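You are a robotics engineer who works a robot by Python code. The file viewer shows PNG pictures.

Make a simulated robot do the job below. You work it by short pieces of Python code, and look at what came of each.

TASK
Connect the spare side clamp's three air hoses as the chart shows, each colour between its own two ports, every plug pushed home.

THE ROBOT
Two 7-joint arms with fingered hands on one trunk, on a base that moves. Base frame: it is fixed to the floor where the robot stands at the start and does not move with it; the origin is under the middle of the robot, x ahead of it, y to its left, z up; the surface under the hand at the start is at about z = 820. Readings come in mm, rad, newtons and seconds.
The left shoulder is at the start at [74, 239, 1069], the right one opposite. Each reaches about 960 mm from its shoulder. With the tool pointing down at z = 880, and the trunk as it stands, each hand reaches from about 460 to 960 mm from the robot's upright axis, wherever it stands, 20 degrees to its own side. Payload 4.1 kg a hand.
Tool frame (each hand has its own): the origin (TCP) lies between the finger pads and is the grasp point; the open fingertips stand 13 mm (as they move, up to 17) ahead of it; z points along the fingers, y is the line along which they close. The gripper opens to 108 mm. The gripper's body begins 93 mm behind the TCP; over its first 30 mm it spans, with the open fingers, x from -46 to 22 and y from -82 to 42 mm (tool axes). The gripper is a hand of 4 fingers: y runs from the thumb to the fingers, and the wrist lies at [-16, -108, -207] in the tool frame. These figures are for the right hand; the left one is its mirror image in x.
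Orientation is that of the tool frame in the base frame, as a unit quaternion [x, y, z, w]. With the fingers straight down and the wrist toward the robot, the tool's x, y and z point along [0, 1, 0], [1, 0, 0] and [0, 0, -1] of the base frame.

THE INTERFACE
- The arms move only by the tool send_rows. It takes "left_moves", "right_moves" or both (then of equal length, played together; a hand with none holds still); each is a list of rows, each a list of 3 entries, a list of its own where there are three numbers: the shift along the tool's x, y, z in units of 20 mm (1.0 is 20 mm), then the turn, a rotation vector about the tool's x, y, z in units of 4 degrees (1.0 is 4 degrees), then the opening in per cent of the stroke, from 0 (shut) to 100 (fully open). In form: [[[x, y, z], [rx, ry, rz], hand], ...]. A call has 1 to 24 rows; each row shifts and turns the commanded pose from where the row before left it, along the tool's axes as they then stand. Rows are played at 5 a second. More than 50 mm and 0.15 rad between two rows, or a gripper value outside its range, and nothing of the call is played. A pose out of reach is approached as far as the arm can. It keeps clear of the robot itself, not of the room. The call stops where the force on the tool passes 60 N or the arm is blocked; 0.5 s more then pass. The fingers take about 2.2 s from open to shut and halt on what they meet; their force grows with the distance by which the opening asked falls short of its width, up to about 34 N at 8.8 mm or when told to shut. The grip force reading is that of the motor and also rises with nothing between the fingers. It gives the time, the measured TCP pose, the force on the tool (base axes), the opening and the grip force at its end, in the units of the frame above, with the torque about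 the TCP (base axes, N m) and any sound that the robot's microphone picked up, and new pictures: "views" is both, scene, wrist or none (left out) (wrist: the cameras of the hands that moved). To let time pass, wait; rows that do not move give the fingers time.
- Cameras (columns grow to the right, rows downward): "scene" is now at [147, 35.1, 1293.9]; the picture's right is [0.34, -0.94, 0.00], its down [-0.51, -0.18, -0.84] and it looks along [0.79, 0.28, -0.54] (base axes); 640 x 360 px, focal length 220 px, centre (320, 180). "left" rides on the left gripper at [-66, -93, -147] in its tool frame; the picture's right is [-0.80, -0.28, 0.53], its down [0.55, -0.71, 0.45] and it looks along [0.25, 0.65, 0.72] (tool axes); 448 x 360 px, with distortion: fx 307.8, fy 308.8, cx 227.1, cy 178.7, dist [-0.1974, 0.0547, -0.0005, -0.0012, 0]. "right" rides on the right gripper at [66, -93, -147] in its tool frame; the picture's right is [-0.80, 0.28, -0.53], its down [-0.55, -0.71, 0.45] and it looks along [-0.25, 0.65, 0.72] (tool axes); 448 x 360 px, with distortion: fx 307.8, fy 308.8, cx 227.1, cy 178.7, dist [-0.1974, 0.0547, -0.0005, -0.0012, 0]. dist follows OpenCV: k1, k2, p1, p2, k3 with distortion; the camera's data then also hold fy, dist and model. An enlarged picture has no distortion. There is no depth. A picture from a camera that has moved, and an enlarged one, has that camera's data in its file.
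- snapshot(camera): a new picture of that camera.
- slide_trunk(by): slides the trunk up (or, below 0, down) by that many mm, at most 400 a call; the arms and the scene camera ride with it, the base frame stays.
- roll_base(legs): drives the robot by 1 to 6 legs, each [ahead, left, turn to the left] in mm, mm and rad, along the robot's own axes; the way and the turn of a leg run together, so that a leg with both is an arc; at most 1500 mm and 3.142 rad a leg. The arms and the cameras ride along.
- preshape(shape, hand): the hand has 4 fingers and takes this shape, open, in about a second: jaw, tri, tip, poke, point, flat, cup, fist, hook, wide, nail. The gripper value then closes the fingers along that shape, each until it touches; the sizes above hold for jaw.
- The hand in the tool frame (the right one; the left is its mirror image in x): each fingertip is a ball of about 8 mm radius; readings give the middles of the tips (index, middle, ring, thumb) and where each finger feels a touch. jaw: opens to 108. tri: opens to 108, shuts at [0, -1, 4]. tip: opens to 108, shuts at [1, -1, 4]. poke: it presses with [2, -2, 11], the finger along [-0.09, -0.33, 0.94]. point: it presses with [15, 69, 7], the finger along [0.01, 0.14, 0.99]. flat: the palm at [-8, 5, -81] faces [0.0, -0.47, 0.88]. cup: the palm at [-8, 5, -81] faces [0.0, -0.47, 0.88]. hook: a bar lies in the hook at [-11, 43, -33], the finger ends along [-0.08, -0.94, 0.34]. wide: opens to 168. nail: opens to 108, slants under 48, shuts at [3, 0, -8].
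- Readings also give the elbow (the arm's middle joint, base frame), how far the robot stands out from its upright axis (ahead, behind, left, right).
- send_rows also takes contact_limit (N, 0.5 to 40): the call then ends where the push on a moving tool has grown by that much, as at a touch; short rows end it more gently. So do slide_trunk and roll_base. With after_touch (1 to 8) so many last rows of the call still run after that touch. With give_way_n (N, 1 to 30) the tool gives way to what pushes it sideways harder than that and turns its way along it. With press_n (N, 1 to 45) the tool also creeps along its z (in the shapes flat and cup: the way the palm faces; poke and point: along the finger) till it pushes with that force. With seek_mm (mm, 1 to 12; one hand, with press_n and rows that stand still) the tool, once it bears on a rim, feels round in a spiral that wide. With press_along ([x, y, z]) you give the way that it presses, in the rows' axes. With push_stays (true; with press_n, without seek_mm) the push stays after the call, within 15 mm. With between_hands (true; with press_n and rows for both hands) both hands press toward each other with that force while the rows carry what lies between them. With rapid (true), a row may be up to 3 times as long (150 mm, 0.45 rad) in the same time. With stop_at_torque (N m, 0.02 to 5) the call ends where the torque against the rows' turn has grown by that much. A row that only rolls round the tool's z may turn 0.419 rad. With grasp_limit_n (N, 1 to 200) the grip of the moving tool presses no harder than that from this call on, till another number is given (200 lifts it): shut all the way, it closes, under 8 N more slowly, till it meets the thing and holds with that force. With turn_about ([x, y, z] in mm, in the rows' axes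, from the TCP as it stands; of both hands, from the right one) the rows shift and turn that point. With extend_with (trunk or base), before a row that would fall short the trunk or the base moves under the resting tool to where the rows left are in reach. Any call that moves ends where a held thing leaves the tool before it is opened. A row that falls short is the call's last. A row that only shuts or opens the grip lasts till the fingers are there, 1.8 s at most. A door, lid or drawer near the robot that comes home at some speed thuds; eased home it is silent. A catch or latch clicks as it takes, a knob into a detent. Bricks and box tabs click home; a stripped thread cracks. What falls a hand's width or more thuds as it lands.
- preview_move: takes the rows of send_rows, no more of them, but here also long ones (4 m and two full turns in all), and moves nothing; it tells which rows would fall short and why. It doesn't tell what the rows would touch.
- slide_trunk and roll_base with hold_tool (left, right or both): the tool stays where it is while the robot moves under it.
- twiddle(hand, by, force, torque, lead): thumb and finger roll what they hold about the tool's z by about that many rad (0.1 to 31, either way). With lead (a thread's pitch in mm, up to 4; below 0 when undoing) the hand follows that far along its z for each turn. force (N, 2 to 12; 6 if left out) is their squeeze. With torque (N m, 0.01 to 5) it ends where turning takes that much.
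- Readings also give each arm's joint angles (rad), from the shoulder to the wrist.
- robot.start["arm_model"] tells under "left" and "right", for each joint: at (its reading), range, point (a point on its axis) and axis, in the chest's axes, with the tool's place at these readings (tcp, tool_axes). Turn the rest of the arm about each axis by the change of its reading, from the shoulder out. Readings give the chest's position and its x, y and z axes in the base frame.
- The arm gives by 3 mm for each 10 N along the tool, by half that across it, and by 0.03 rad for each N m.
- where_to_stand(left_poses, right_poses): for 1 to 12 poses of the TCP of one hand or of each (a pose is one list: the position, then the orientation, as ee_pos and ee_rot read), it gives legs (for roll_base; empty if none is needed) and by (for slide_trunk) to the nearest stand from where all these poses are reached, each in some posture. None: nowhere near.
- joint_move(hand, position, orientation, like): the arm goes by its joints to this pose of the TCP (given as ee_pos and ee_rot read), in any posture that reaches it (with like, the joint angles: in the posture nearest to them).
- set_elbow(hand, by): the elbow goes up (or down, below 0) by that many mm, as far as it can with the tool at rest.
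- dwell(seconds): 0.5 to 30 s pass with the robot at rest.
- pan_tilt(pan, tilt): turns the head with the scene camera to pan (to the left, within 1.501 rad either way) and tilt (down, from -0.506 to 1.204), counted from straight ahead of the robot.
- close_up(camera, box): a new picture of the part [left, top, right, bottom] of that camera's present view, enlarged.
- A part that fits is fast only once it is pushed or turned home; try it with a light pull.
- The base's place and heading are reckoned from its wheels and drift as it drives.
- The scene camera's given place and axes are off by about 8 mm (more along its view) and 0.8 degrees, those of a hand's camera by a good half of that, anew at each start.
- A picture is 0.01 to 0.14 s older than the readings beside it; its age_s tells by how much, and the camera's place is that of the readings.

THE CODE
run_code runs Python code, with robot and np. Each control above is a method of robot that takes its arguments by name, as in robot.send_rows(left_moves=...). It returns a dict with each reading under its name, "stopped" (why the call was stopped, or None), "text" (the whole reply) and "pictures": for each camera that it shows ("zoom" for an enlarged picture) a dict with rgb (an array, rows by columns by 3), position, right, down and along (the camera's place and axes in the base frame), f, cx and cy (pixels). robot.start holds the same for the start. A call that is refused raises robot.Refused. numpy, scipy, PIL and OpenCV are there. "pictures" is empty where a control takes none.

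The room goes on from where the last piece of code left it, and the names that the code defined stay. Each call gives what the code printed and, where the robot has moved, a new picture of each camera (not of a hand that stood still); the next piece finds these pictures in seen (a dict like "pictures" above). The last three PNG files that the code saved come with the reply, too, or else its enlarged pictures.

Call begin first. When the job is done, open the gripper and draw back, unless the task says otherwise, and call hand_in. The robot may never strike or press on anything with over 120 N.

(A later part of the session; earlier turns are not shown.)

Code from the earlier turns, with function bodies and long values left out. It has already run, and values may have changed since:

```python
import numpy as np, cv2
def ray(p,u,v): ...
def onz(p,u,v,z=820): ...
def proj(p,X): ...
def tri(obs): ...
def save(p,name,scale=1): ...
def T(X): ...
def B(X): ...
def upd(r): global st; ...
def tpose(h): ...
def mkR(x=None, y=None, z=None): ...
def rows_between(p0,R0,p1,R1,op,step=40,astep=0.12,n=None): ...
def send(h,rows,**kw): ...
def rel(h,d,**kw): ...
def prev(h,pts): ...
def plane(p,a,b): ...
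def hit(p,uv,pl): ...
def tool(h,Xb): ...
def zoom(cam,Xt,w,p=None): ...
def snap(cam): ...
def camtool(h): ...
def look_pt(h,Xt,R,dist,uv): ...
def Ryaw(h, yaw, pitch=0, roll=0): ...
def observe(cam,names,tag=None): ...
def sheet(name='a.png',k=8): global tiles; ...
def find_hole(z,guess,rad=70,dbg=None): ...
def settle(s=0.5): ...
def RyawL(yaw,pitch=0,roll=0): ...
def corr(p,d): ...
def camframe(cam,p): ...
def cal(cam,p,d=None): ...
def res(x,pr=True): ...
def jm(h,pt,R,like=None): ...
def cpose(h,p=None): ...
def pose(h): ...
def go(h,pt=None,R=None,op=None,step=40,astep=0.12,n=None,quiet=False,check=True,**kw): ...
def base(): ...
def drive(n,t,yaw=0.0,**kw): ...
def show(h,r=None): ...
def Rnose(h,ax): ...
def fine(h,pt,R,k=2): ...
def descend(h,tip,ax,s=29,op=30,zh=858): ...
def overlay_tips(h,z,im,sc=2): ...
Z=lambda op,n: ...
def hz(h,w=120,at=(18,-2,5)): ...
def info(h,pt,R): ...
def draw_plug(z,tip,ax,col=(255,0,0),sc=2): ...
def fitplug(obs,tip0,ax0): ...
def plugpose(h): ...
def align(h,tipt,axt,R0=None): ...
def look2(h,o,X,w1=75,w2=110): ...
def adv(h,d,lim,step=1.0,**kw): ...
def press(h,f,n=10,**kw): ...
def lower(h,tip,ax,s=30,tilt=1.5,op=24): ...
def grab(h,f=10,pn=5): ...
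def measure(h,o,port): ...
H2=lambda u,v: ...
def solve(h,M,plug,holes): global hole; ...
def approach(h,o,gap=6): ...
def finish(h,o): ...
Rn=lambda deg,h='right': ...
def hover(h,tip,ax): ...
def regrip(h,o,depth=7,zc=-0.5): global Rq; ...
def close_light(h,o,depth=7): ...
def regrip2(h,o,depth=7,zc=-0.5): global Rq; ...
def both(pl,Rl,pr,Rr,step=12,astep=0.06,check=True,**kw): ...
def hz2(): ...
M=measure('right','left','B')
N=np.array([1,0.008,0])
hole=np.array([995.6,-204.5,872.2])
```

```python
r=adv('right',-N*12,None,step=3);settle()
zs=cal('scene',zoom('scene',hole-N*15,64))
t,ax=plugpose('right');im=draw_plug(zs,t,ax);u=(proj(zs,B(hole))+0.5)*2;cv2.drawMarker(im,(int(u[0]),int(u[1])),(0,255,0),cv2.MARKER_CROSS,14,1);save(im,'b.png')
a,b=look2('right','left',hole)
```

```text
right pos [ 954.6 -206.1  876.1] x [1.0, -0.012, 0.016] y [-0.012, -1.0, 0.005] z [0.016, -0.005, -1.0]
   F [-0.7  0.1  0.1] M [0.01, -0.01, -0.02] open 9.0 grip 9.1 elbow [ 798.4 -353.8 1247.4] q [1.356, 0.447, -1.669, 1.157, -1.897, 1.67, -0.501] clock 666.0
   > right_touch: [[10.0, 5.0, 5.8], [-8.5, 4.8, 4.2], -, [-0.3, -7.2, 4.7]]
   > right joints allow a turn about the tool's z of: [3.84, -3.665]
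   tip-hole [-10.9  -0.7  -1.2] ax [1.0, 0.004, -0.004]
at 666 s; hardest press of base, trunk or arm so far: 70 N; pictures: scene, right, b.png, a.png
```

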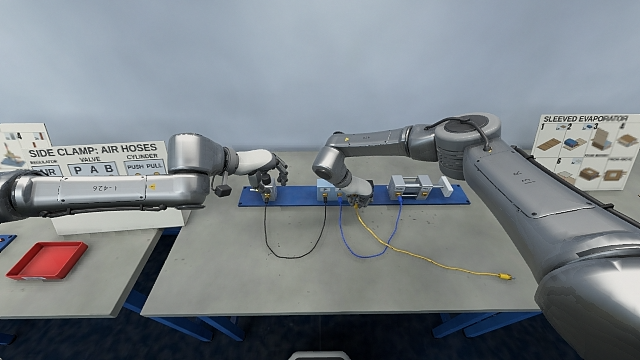

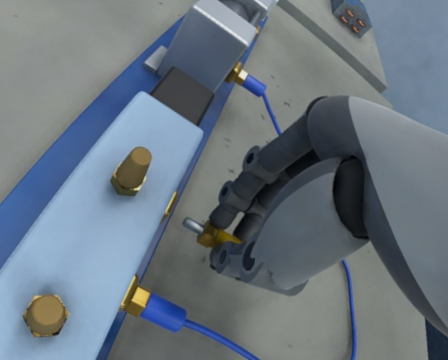

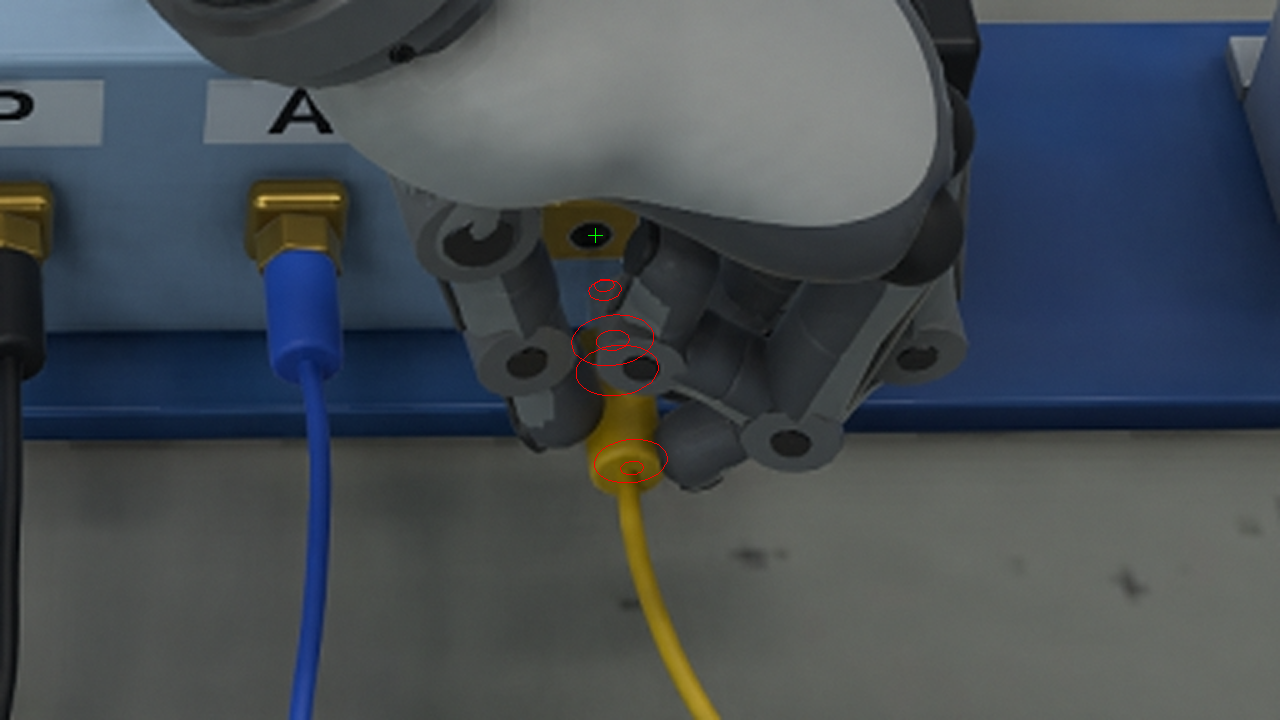

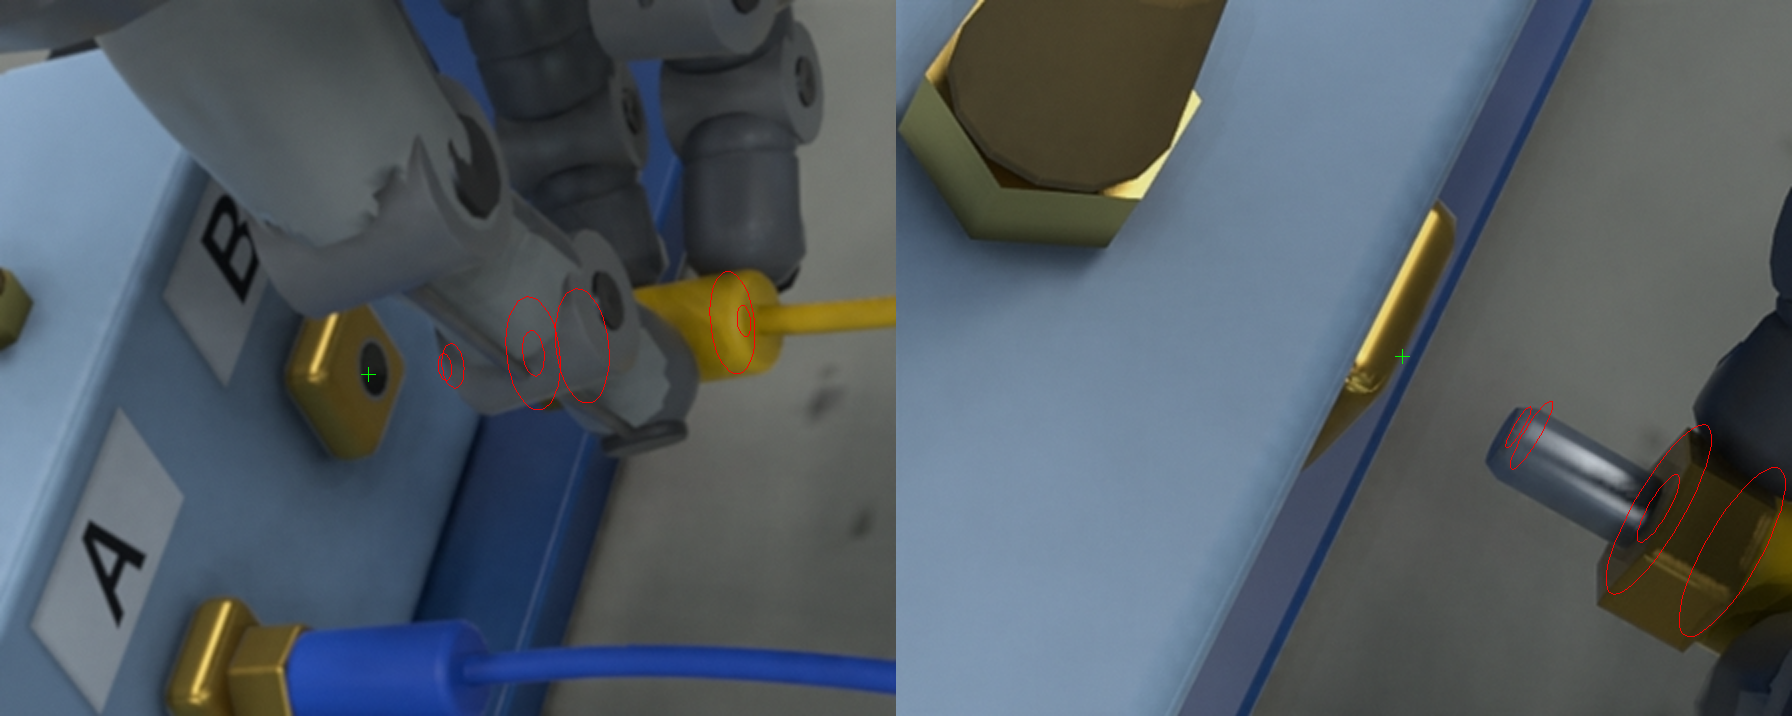

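```python
import inspect
print(tpose('right')[0], hole, N)
```

```text
[ 954.6 -206.1  876.1] [ 995.6 -204.5  872.2] [1. 0. 0.]
at 666 s; hardest press of base, trunk or arm so far: 70 N; pictures: none, as the robot has not moved
```

```python
print(plugpose('right'))
a=cal('left',zoom('left',hole-N*8,75));b=cal('right',zoom('right',hole-N*8,75));c=cal('scene',zoom('scene',hole-N*8,107))
save(np.hstack([a['rgb'],b['rgb']]),'a.png',2);save(c,'b.png',2)
```

```text
(array([ 984.8, -205.1,  871. ]), array([ 1.,  0., -0.]))
at 666 s; hardest press of base, trunk or arm so far: 70 N; pictures: a.png, b.png
```

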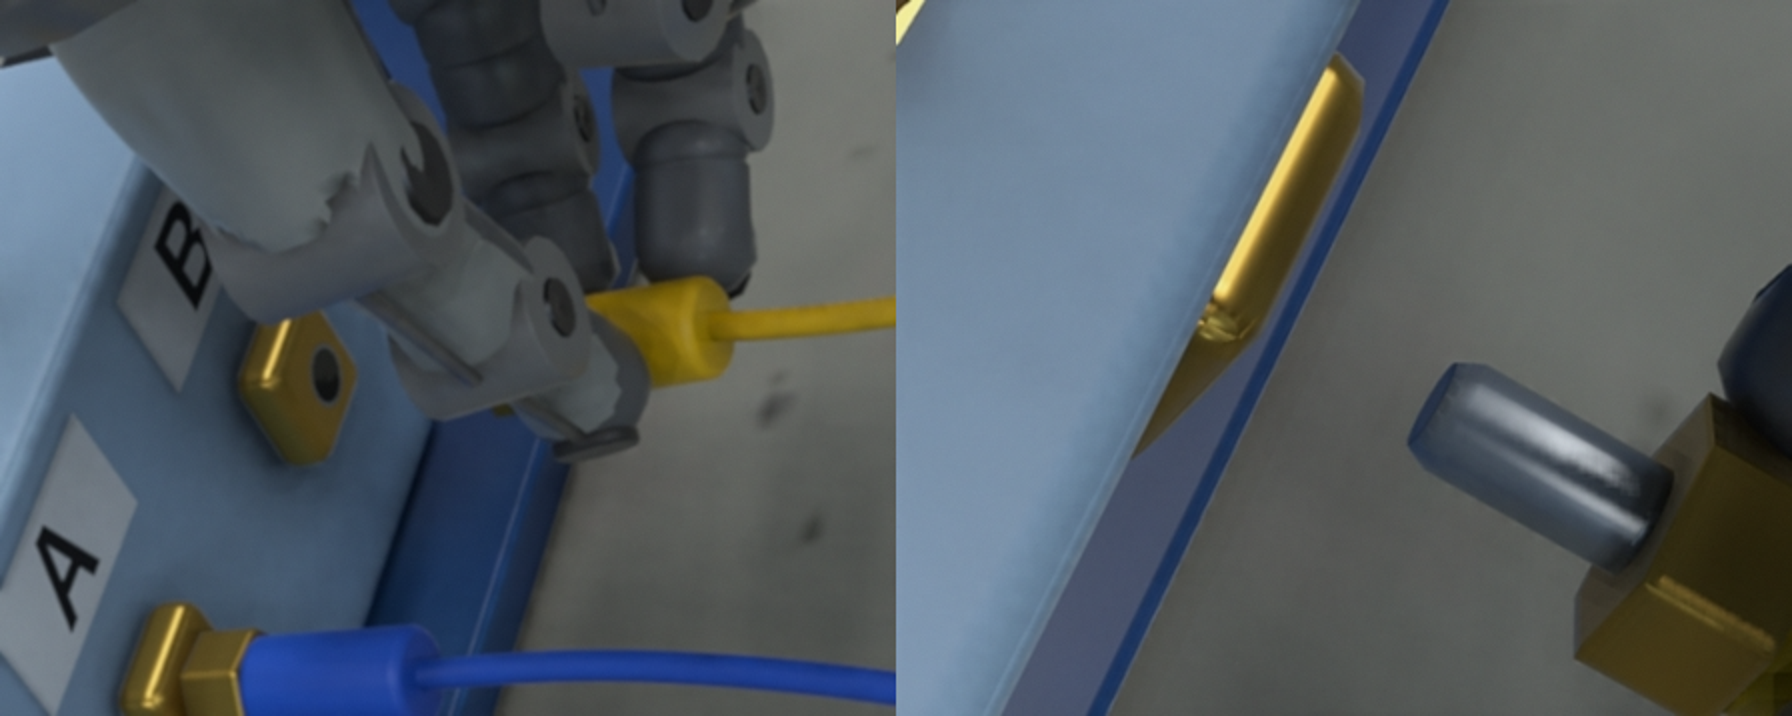

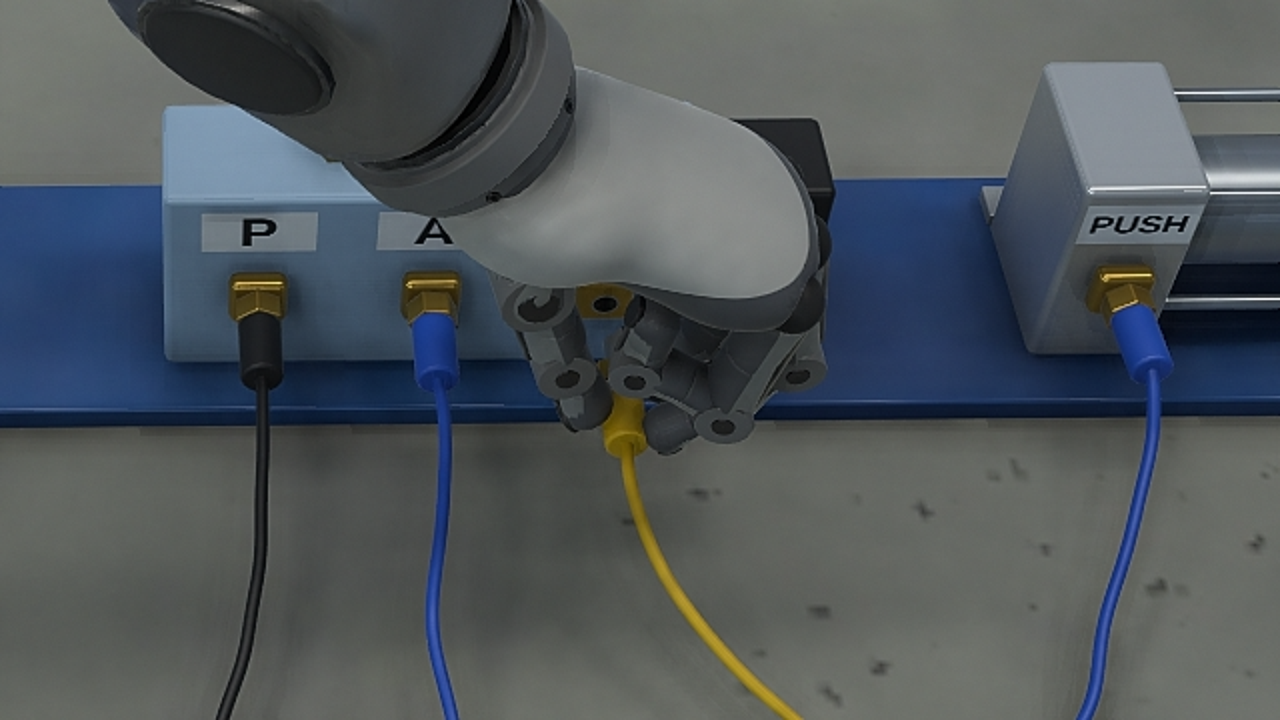

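```python
def hit(z,uv,axis,val):
    o,d=ray(z,*uv);o=T(o);d=T(d);s=(val-o[axis])/d[axis];return o+s*d
for nm,uv in [('tip',(1434-896,403)),('base',(1645-896,522)),('portR',(1362-896,90)),('portL',(1250-896,338))]:
    o,d=ray(b,*H2(*uv));print(nm,'dir',np.round(T(d),3).tolist(),[np.round(hit(b,H2(*uv),2,zz),1).tolist() for zz in (870,872,880,882)])
print('left cam hole',hit(a,H2(326,374),2,872),hit(a,H2(326,374),0,995.6), 'rear',hit(a,H2(712,325),2,872),T(ray(a,*H2(712,325))[1]))
print('scene hole',hit(c,H2(604,303),2,872),'rear',hit(c,H2(626,447),2,872),'A rear',hit(c,H2(438,381),2,872),'P rear',hit(c,H2(262,382),2,872))
print('left A rear',hit(a,H2(418,675),2,872))
im=draw_plug(b,*plugpose('right'));save(np.hstack([draw_plug(a,*plugpose('right')),im]),'a.png')
```

```text
tip dir [-0.195, -0.506, -0.84] [[985.3, -204.5, 870.0], [985.8, -203.2, 872.0], [987.7, -198.4, 880.0], [988.1, -197.2, 882.0]]
base dir [-0.26, -0.499, -0.827] [[972.3, -204.7, 870.0], [972.9, -203.5, 872.0], [975.4, -198.7, 880.0], [976.0, -197.4, 882.0]]
portR dir [-0.134, -0.565, -0.814] [[996.1, -218.9, 870.0], [996.4, -217.5, 872.0], [997.7, -212.0, 880.0], [998.1, -210.6, 882.0]]
portL dir [-0.143, -0.502, -0.853] [[995.5, -202.3, 870.0], [995.8, -201.1, 872.0], [997.2, -196.4, 880.0], [997.5, -195.2, 882.0]]
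left cam hole [ 995.4 -205.9  872. ] [ 995.6 -206.2  871.8] rear [ 940.  -204.4  872. ] [ 0.4 -0.7 -0.6]
scene hole [ 996.4 -203.4  872. ] rear [ 940.1 -203.9  872. ] A rear [ 965.2 -148.6  872. ] P rear [964.8 -94.2 872. ]
left A rear [ 965.2 -150.2  872. ]
at 666 s; hardest press of base, trunk or arm so far: 70 N; pictures: a.png
```

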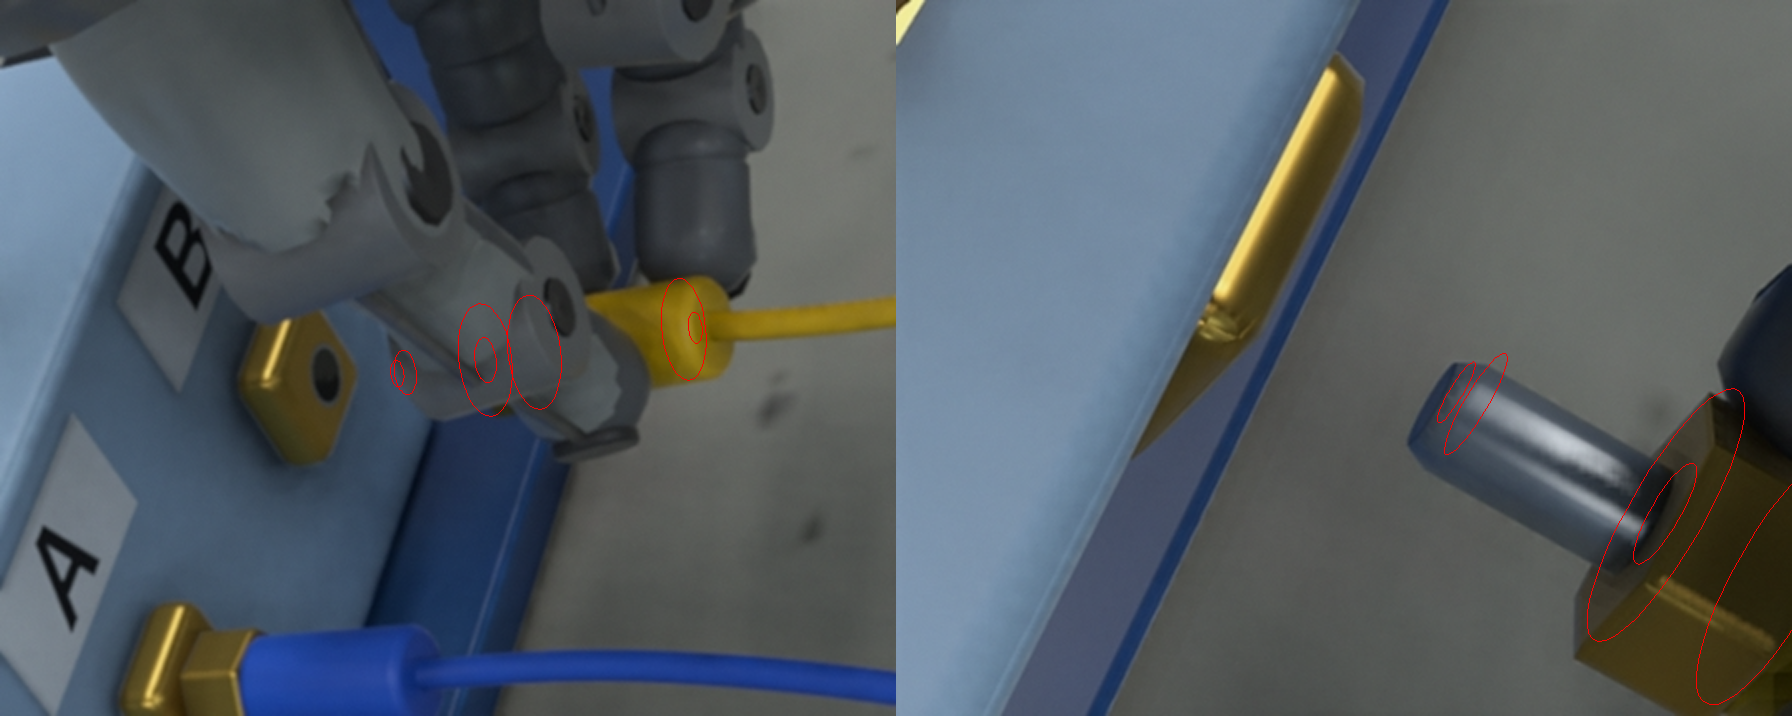

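```python
adv('right',np.array([6.0,0.5,1.7]),3,step=2);settle()
print(tpose('right')[0])
def look3(X,w=(75,75,107),h='right',o='left'):
    a=cal(o,zoom(o,X,w[0]));b=cal(h,zoom(h,X,w[1]));c=cal('scene',zoom('scene',X,w[2]))
    save(np.hstack([a['rgb'],b['rgb']]),'a.png',2);save(c,'b.png',2);return a,b,c
a,b,c=look3(hole-N*8,(75,75,64))
```

```text
right pos [ 959.6 -205.2  877.2] x [1.0, -0.011, 0.015] y [-0.011, -1.0, 0.005] z [0.015, -0.006, -1.0]
   F [-0.5  0.6 -0.4] M [-0.0, -0.01, -0.01] open 8.9 grip 9.2 elbow [ 800.6 -348.6 1248.8] q [1.36, 0.44, -1.665, 1.134, -1.895, 1.669, -0.518] clock 667.8
   > right_touch: [[10.1, 5.2, 6.0], [-8.5, 4.9, 5.4], -, [0.1, -6.2, 5.3]]
   > right joints allow a turn about the tool's z of: [3.84, -3.665]
   tip-hole [-5.9  0.2 -0.1] ax [1.0, 0.004, -0.004]
[ 959.4 -205.3  877.3]
at 668 s; hardest press of base, trunk or arm so far: 70 N; pictures: scene, right, a.png, b.png
```

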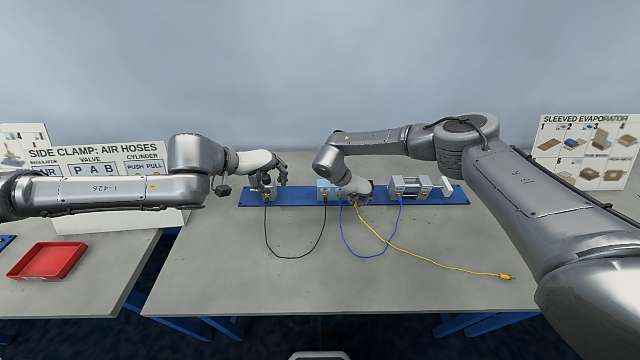

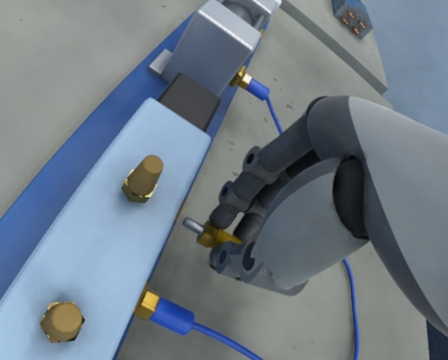

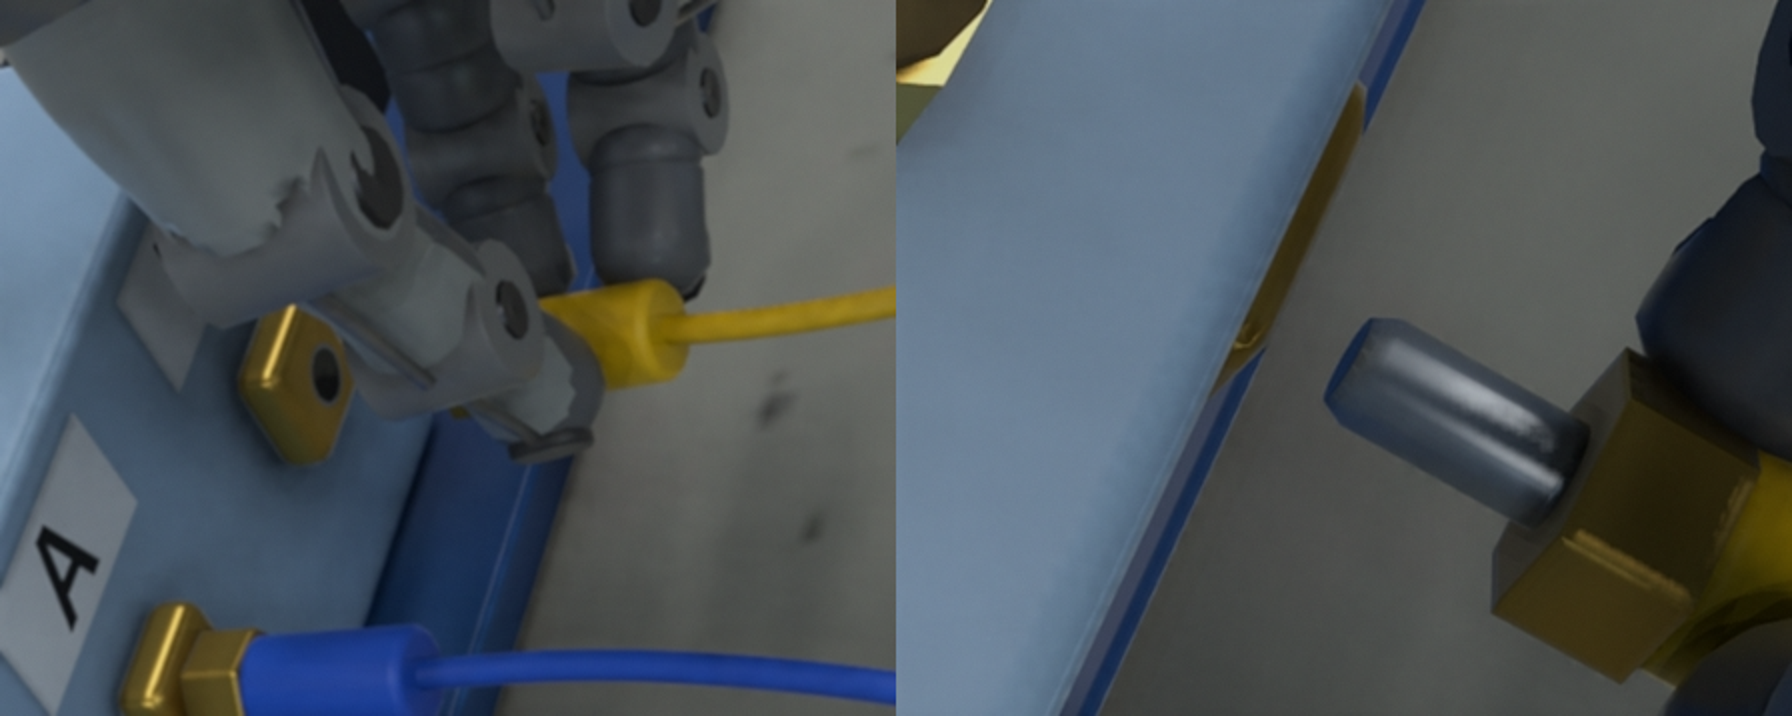

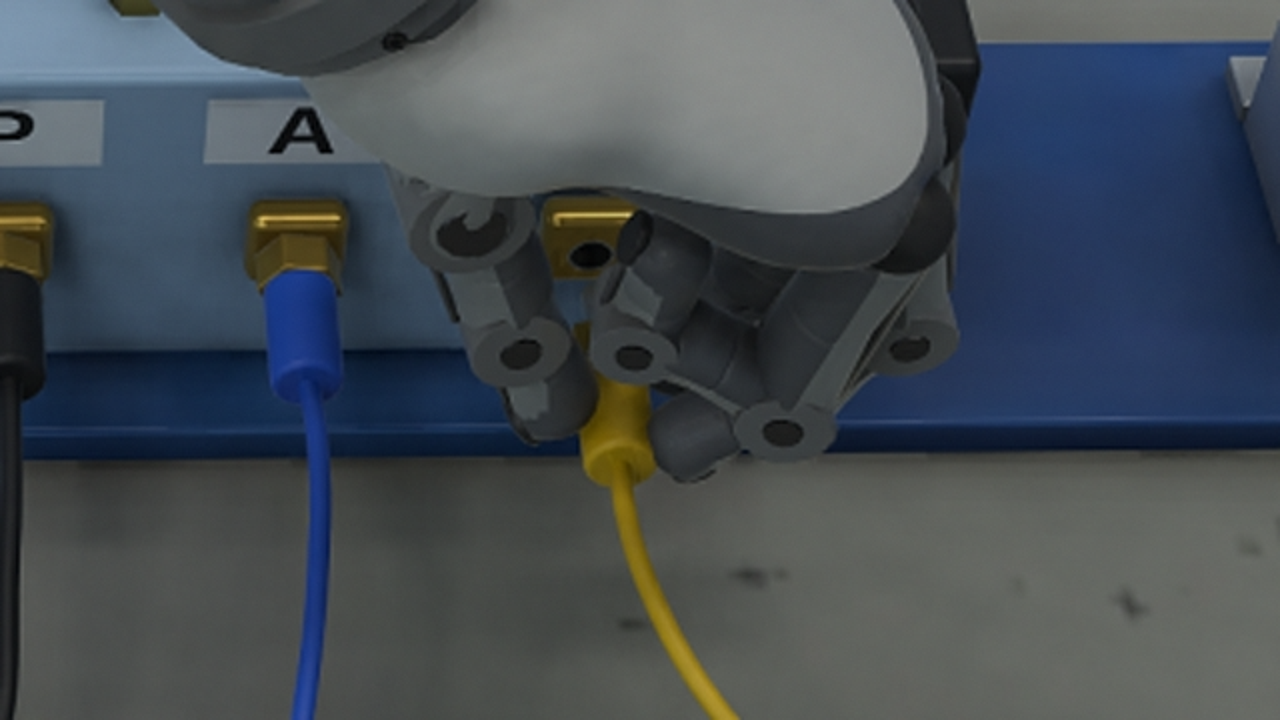

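```python
print('right tip',[np.round(hit(b,H2(1350-896,360),2,zz),1).tolist() for zz in (870,872)],'base',hit(b,H2(1562-896,475),2,872))
print('port R/L',hit(b,H2(1364-896,92),2,880),hit(b,H2(1255-896,340),2,880))
print('left cam hole',hit(a,H2(326,374),2,872),'rear',hit(a,H2(665,329),2,872),'A rear',hit(a,H2(418,675),2,872))
print('scene hole',hit(c,H2(590,255),2,872),'rear',hit(c,H2(620,467),2,872),'A rear',hit(c,H2(308,384),2,872))
```

```text
right tip [[989.8, -204.1, 870.0], [990.3, -202.9, 872.0]] base [ 977.4 -203.4  872. ]
port R/L [ 997.3 -212.1  880. ] [ 996.9 -196.4  880. ]
left cam hole [ 995.3 -205.8  872. ] rear [ 946.3 -204.7  872. ] A rear [ 965.1 -150.   872. ]
scene hole [ 995.9 -203.6  872. ] rear [ 946.8 -203.6  872. ] A rear [ 965.5 -148.8  872. ]
at 668 s; hardest press of base, trunk or arm so far: 70 N; pictures: none, as the robot has not moved
```

```python
adv('right',N*12+np.array([0,-0.2,0.4]),4)
a,b,c=look3(hole-N*8,(75,75,64))
```

```text
right pos [ 966.7 -205.7  877.1] x [1.0, -0.013, 0.014] y [-0.013, -1.0, 0.004] z [0.014, -0.005, -1.0]
   F [-1.  -0.3 -0.2] M [0.02, 0.02, -0.01] open 9.0 grip 8.6 elbow [ 798.8 -349.8 1252.2] q [1.361, 0.433, -1.665, 1.105, -1.895, 1.663, -0.541] clock 670.9
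   STOPPED stopped in row 10 (right hand): the force on the tool changed by as much as was asked; the commanded pose now 
   > right_touch: [[10.1, 5.0, 6.6], [-8.7, 5.5, 5.0], -, [0.7, -6.1, 5.2]]
   > right joints allow a turn about the tool's z of: [3.84, -3.665]
   tip-hole [ 1.3 -0.3 -0.3] ax [1.0, 0.003, -0.006]
at 671 s; hardest press of base, trunk or arm so far: 70 N; pictures: scene, right, a.png, b.png
```

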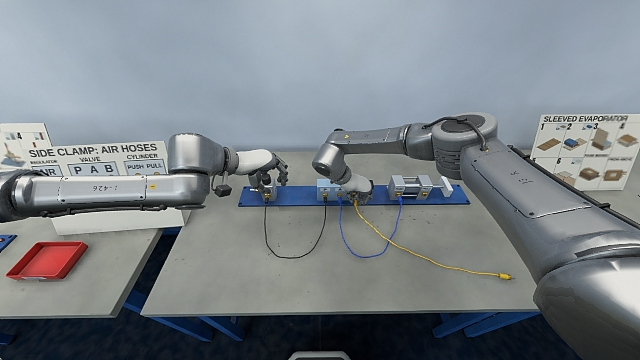

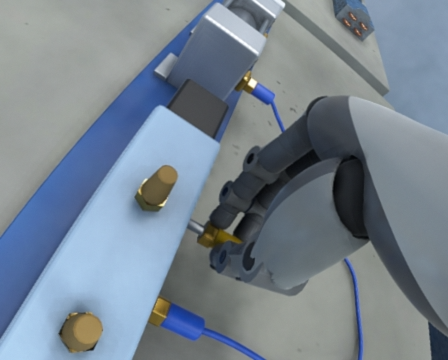

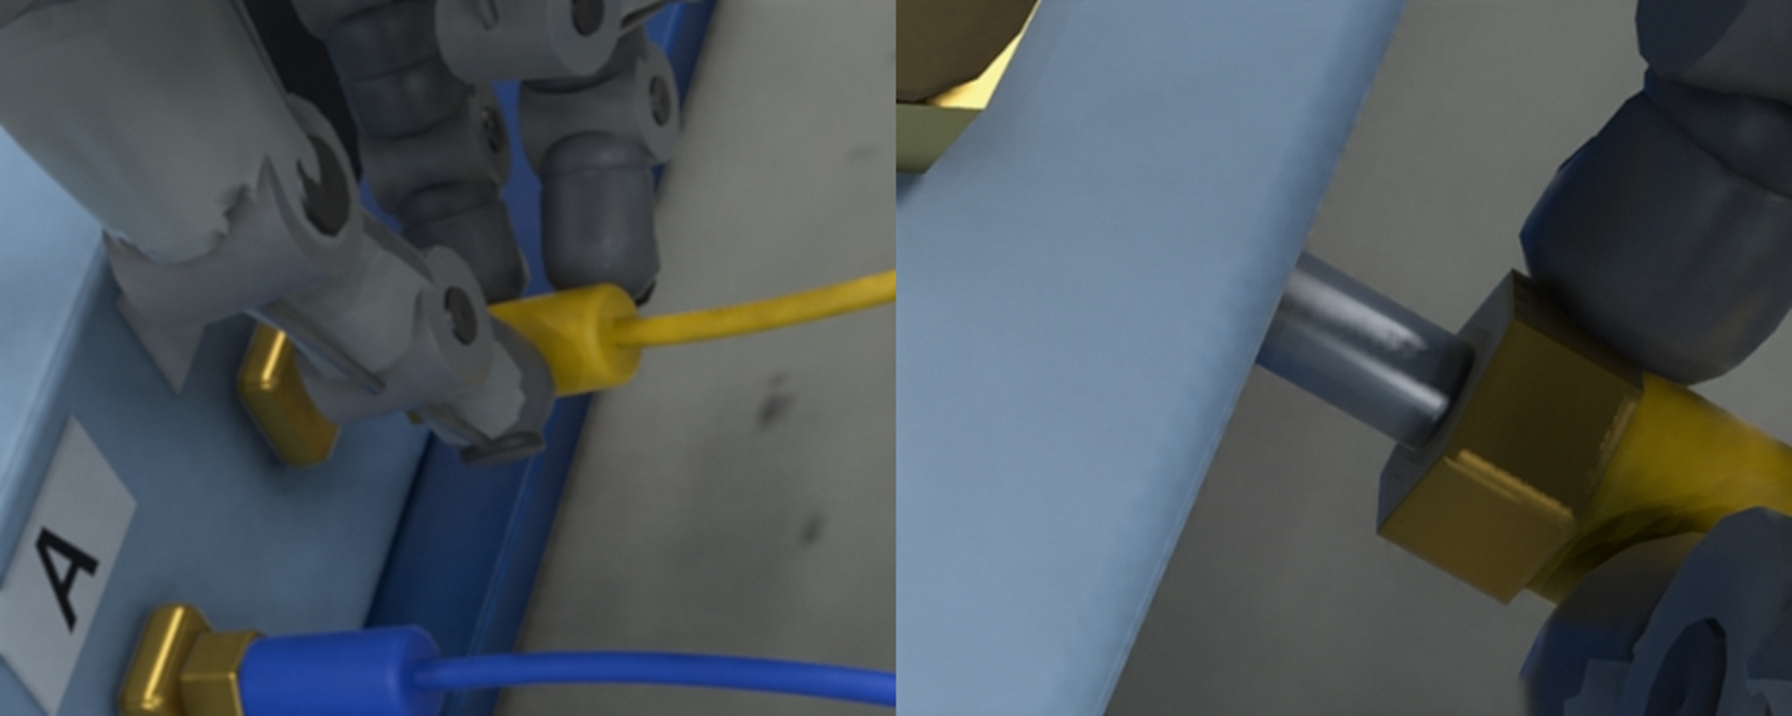

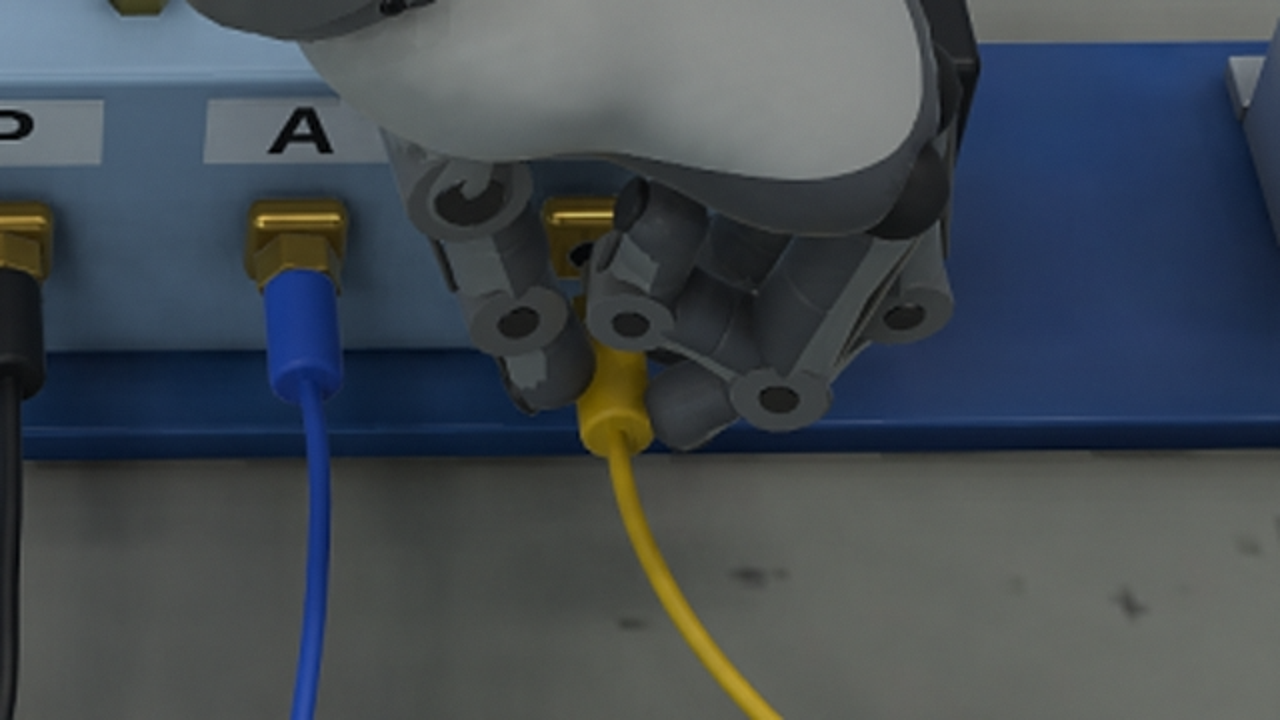

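```python
im=np.asarray(c['rgb']).astype(np.uint8)[85:175,255:345]
im=np.clip((im/255.)**0.6*255*1.1,0,255).astype(np.uint8)
save(cv2.resize(im,None,fx=9,fy=9,interpolation=cv2.INTER_CUBIC),'a.png',1)
print('left rear',hit(a,H2(617,333),2,872),'scene rear',hit(c,H2(617,437),2,872),'right base',hit(b,H2(1445-896,393),2,872))
```

```text
left rear [ 952.9 -205.6  872. ] scene rear [ 953.3 -203.9  872. ] right base [ 984.6 -203.8  872. ]
at 671 s; hardest press of base, trunk or arm so far: 70 N; pictures: a.png
```

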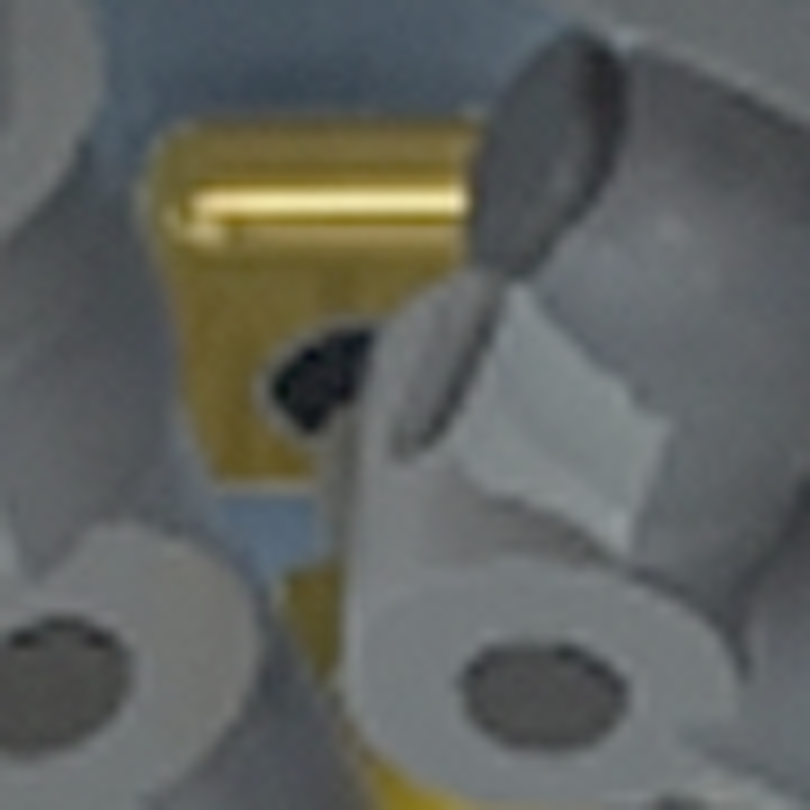

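```python
adv('right',-N*2.5,None);adv('right',np.array([0,1.8,1.0]),None);settle()
def lookhole():
    global a,b,c
    a,b,c=look3(hole-N*8,(75,75,64))
    im=np.asarray(c['rgb']).astype(np.uint8)[85:175,255:345]
    im=np.clip((im/255.)**0.6*255*1.1,0,255).astype(np.uint8)
    save(cv2.resize(im,None,fx=9,fy=9,interpolation=cv2.INTER_CUBIC),'b.png',1)
lookhole();print(tpose('right')[0])
```

```text
right pos [ 965.6 -204.6  877.2] x [1.0, -0.011, 0.015] y [-0.011, -1.0, 0.003] z [0.015, -0.004, -1.0]
   F [-0.5 -0.6 -0.1] M [-0.03, 0.0, 0.01] open 8.6 grip 8.9 elbow [ 800.1 -345.8 1249.1] q [1.361, 0.435, -1.665, 1.114, -1.895, 1.665, -0.534] clock 672.0
   > right_touch: [[9.7, 4.5, 5.7], [-8.9, 5.0, 5.7], -, [0.0, -7.0, 5.2]]
   > right joints allow a turn about the tool's z of: [3.84, -3.665]
   tip-hole [ 0.1  0.9 -0.2] ax [1.0, 0.005, -0.005]
right pos [ 963.5 -203.1  880.2] x [1.0, -0.011, 0.015] y [-0.011, -1.0, 0.005] z [0.015, -0.005, -1.0]
   F [ 0.2 -0.7 -0.3] M [-0.02, -0.02, -0.01] open 8.7 grip 8.5 elbow [ 800.1 -345.8 1249.1] q [1.363, 0.435, -1.665, 1.117, -1.894, 1.667, -0.531] clock 673.1
   > right_touch: [[9.8, 5.5, 5.0], [-8.9, 4.5, 6.2], -, [-0.5, -7.7, 4.8]]
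   > right joints allow a turn about the tool's z of: [3.84, -3.665]
   tip-hole [-1.9  2.4  2.8] ax [1.0, 0.005, -0.004]
[ 963.6 -203.2  880.2]
at 674 s; hardest press of base, trunk or arm so far: 70 N; pictures: scene, a.png, b.png
```

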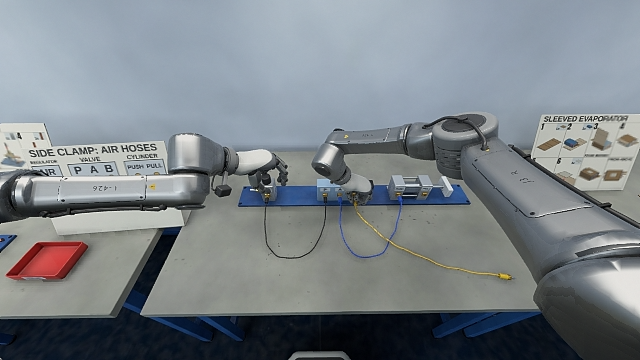

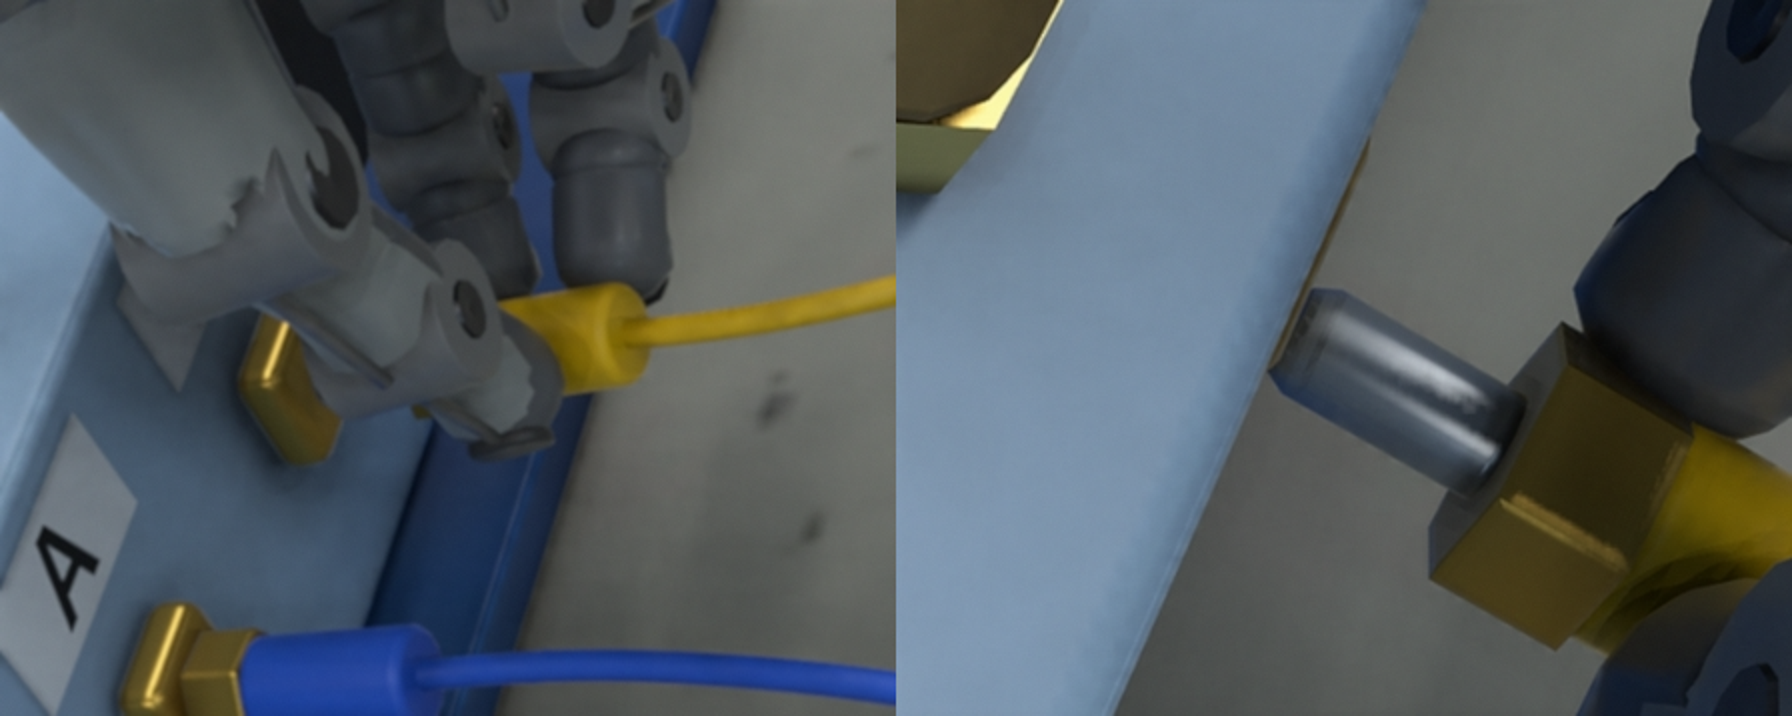

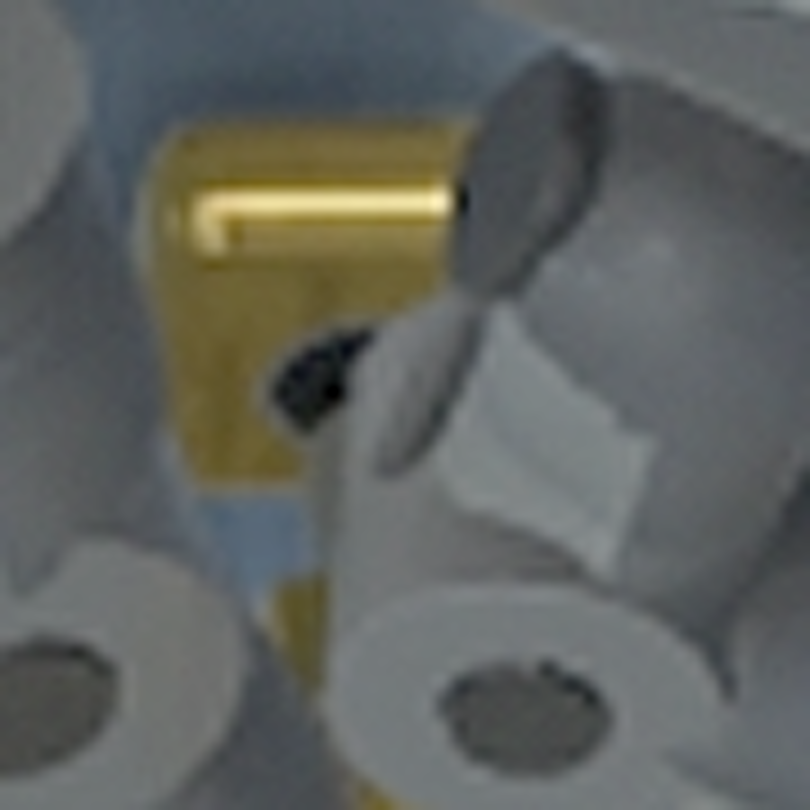

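```python
adv('right',np.array([0,1.2,0.4]),None);settle()
lookhole();print(tpose('right')[0])
```

```text
right pos [ 963.7 -202.5  879. ] x [1.0, -0.011, 0.013] y [-0.011, -1.0, 0.004] z [0.013, -0.004, -1.0]
   F [-0.2 -0.6 -0.5] M [0.0, 0.01, 0.0] open 8.3 grip 9.1 elbow [ 798.9 -345.8 1252.5] q [1.363, 0.431, -1.663, 1.114, -1.894, 1.669, -0.532] clock 674.5
   > right_touch: [[10.5, 5.8, 6.4], [-10.2, 3.5, 5.0], -, [-0.1, -7.6, 5.1]]
   > right joints allow a turn about the tool's z of: [3.84, -3.665]
   tip-hole [-1.8  3.   1.6] ax [1.0, 0.005, -0.006]
[ 963.7 -202.5  879. ]
at 675 s; hardest press of base, trunk or arm so far: 70 N; pictures: scene, a.png, b.png
```

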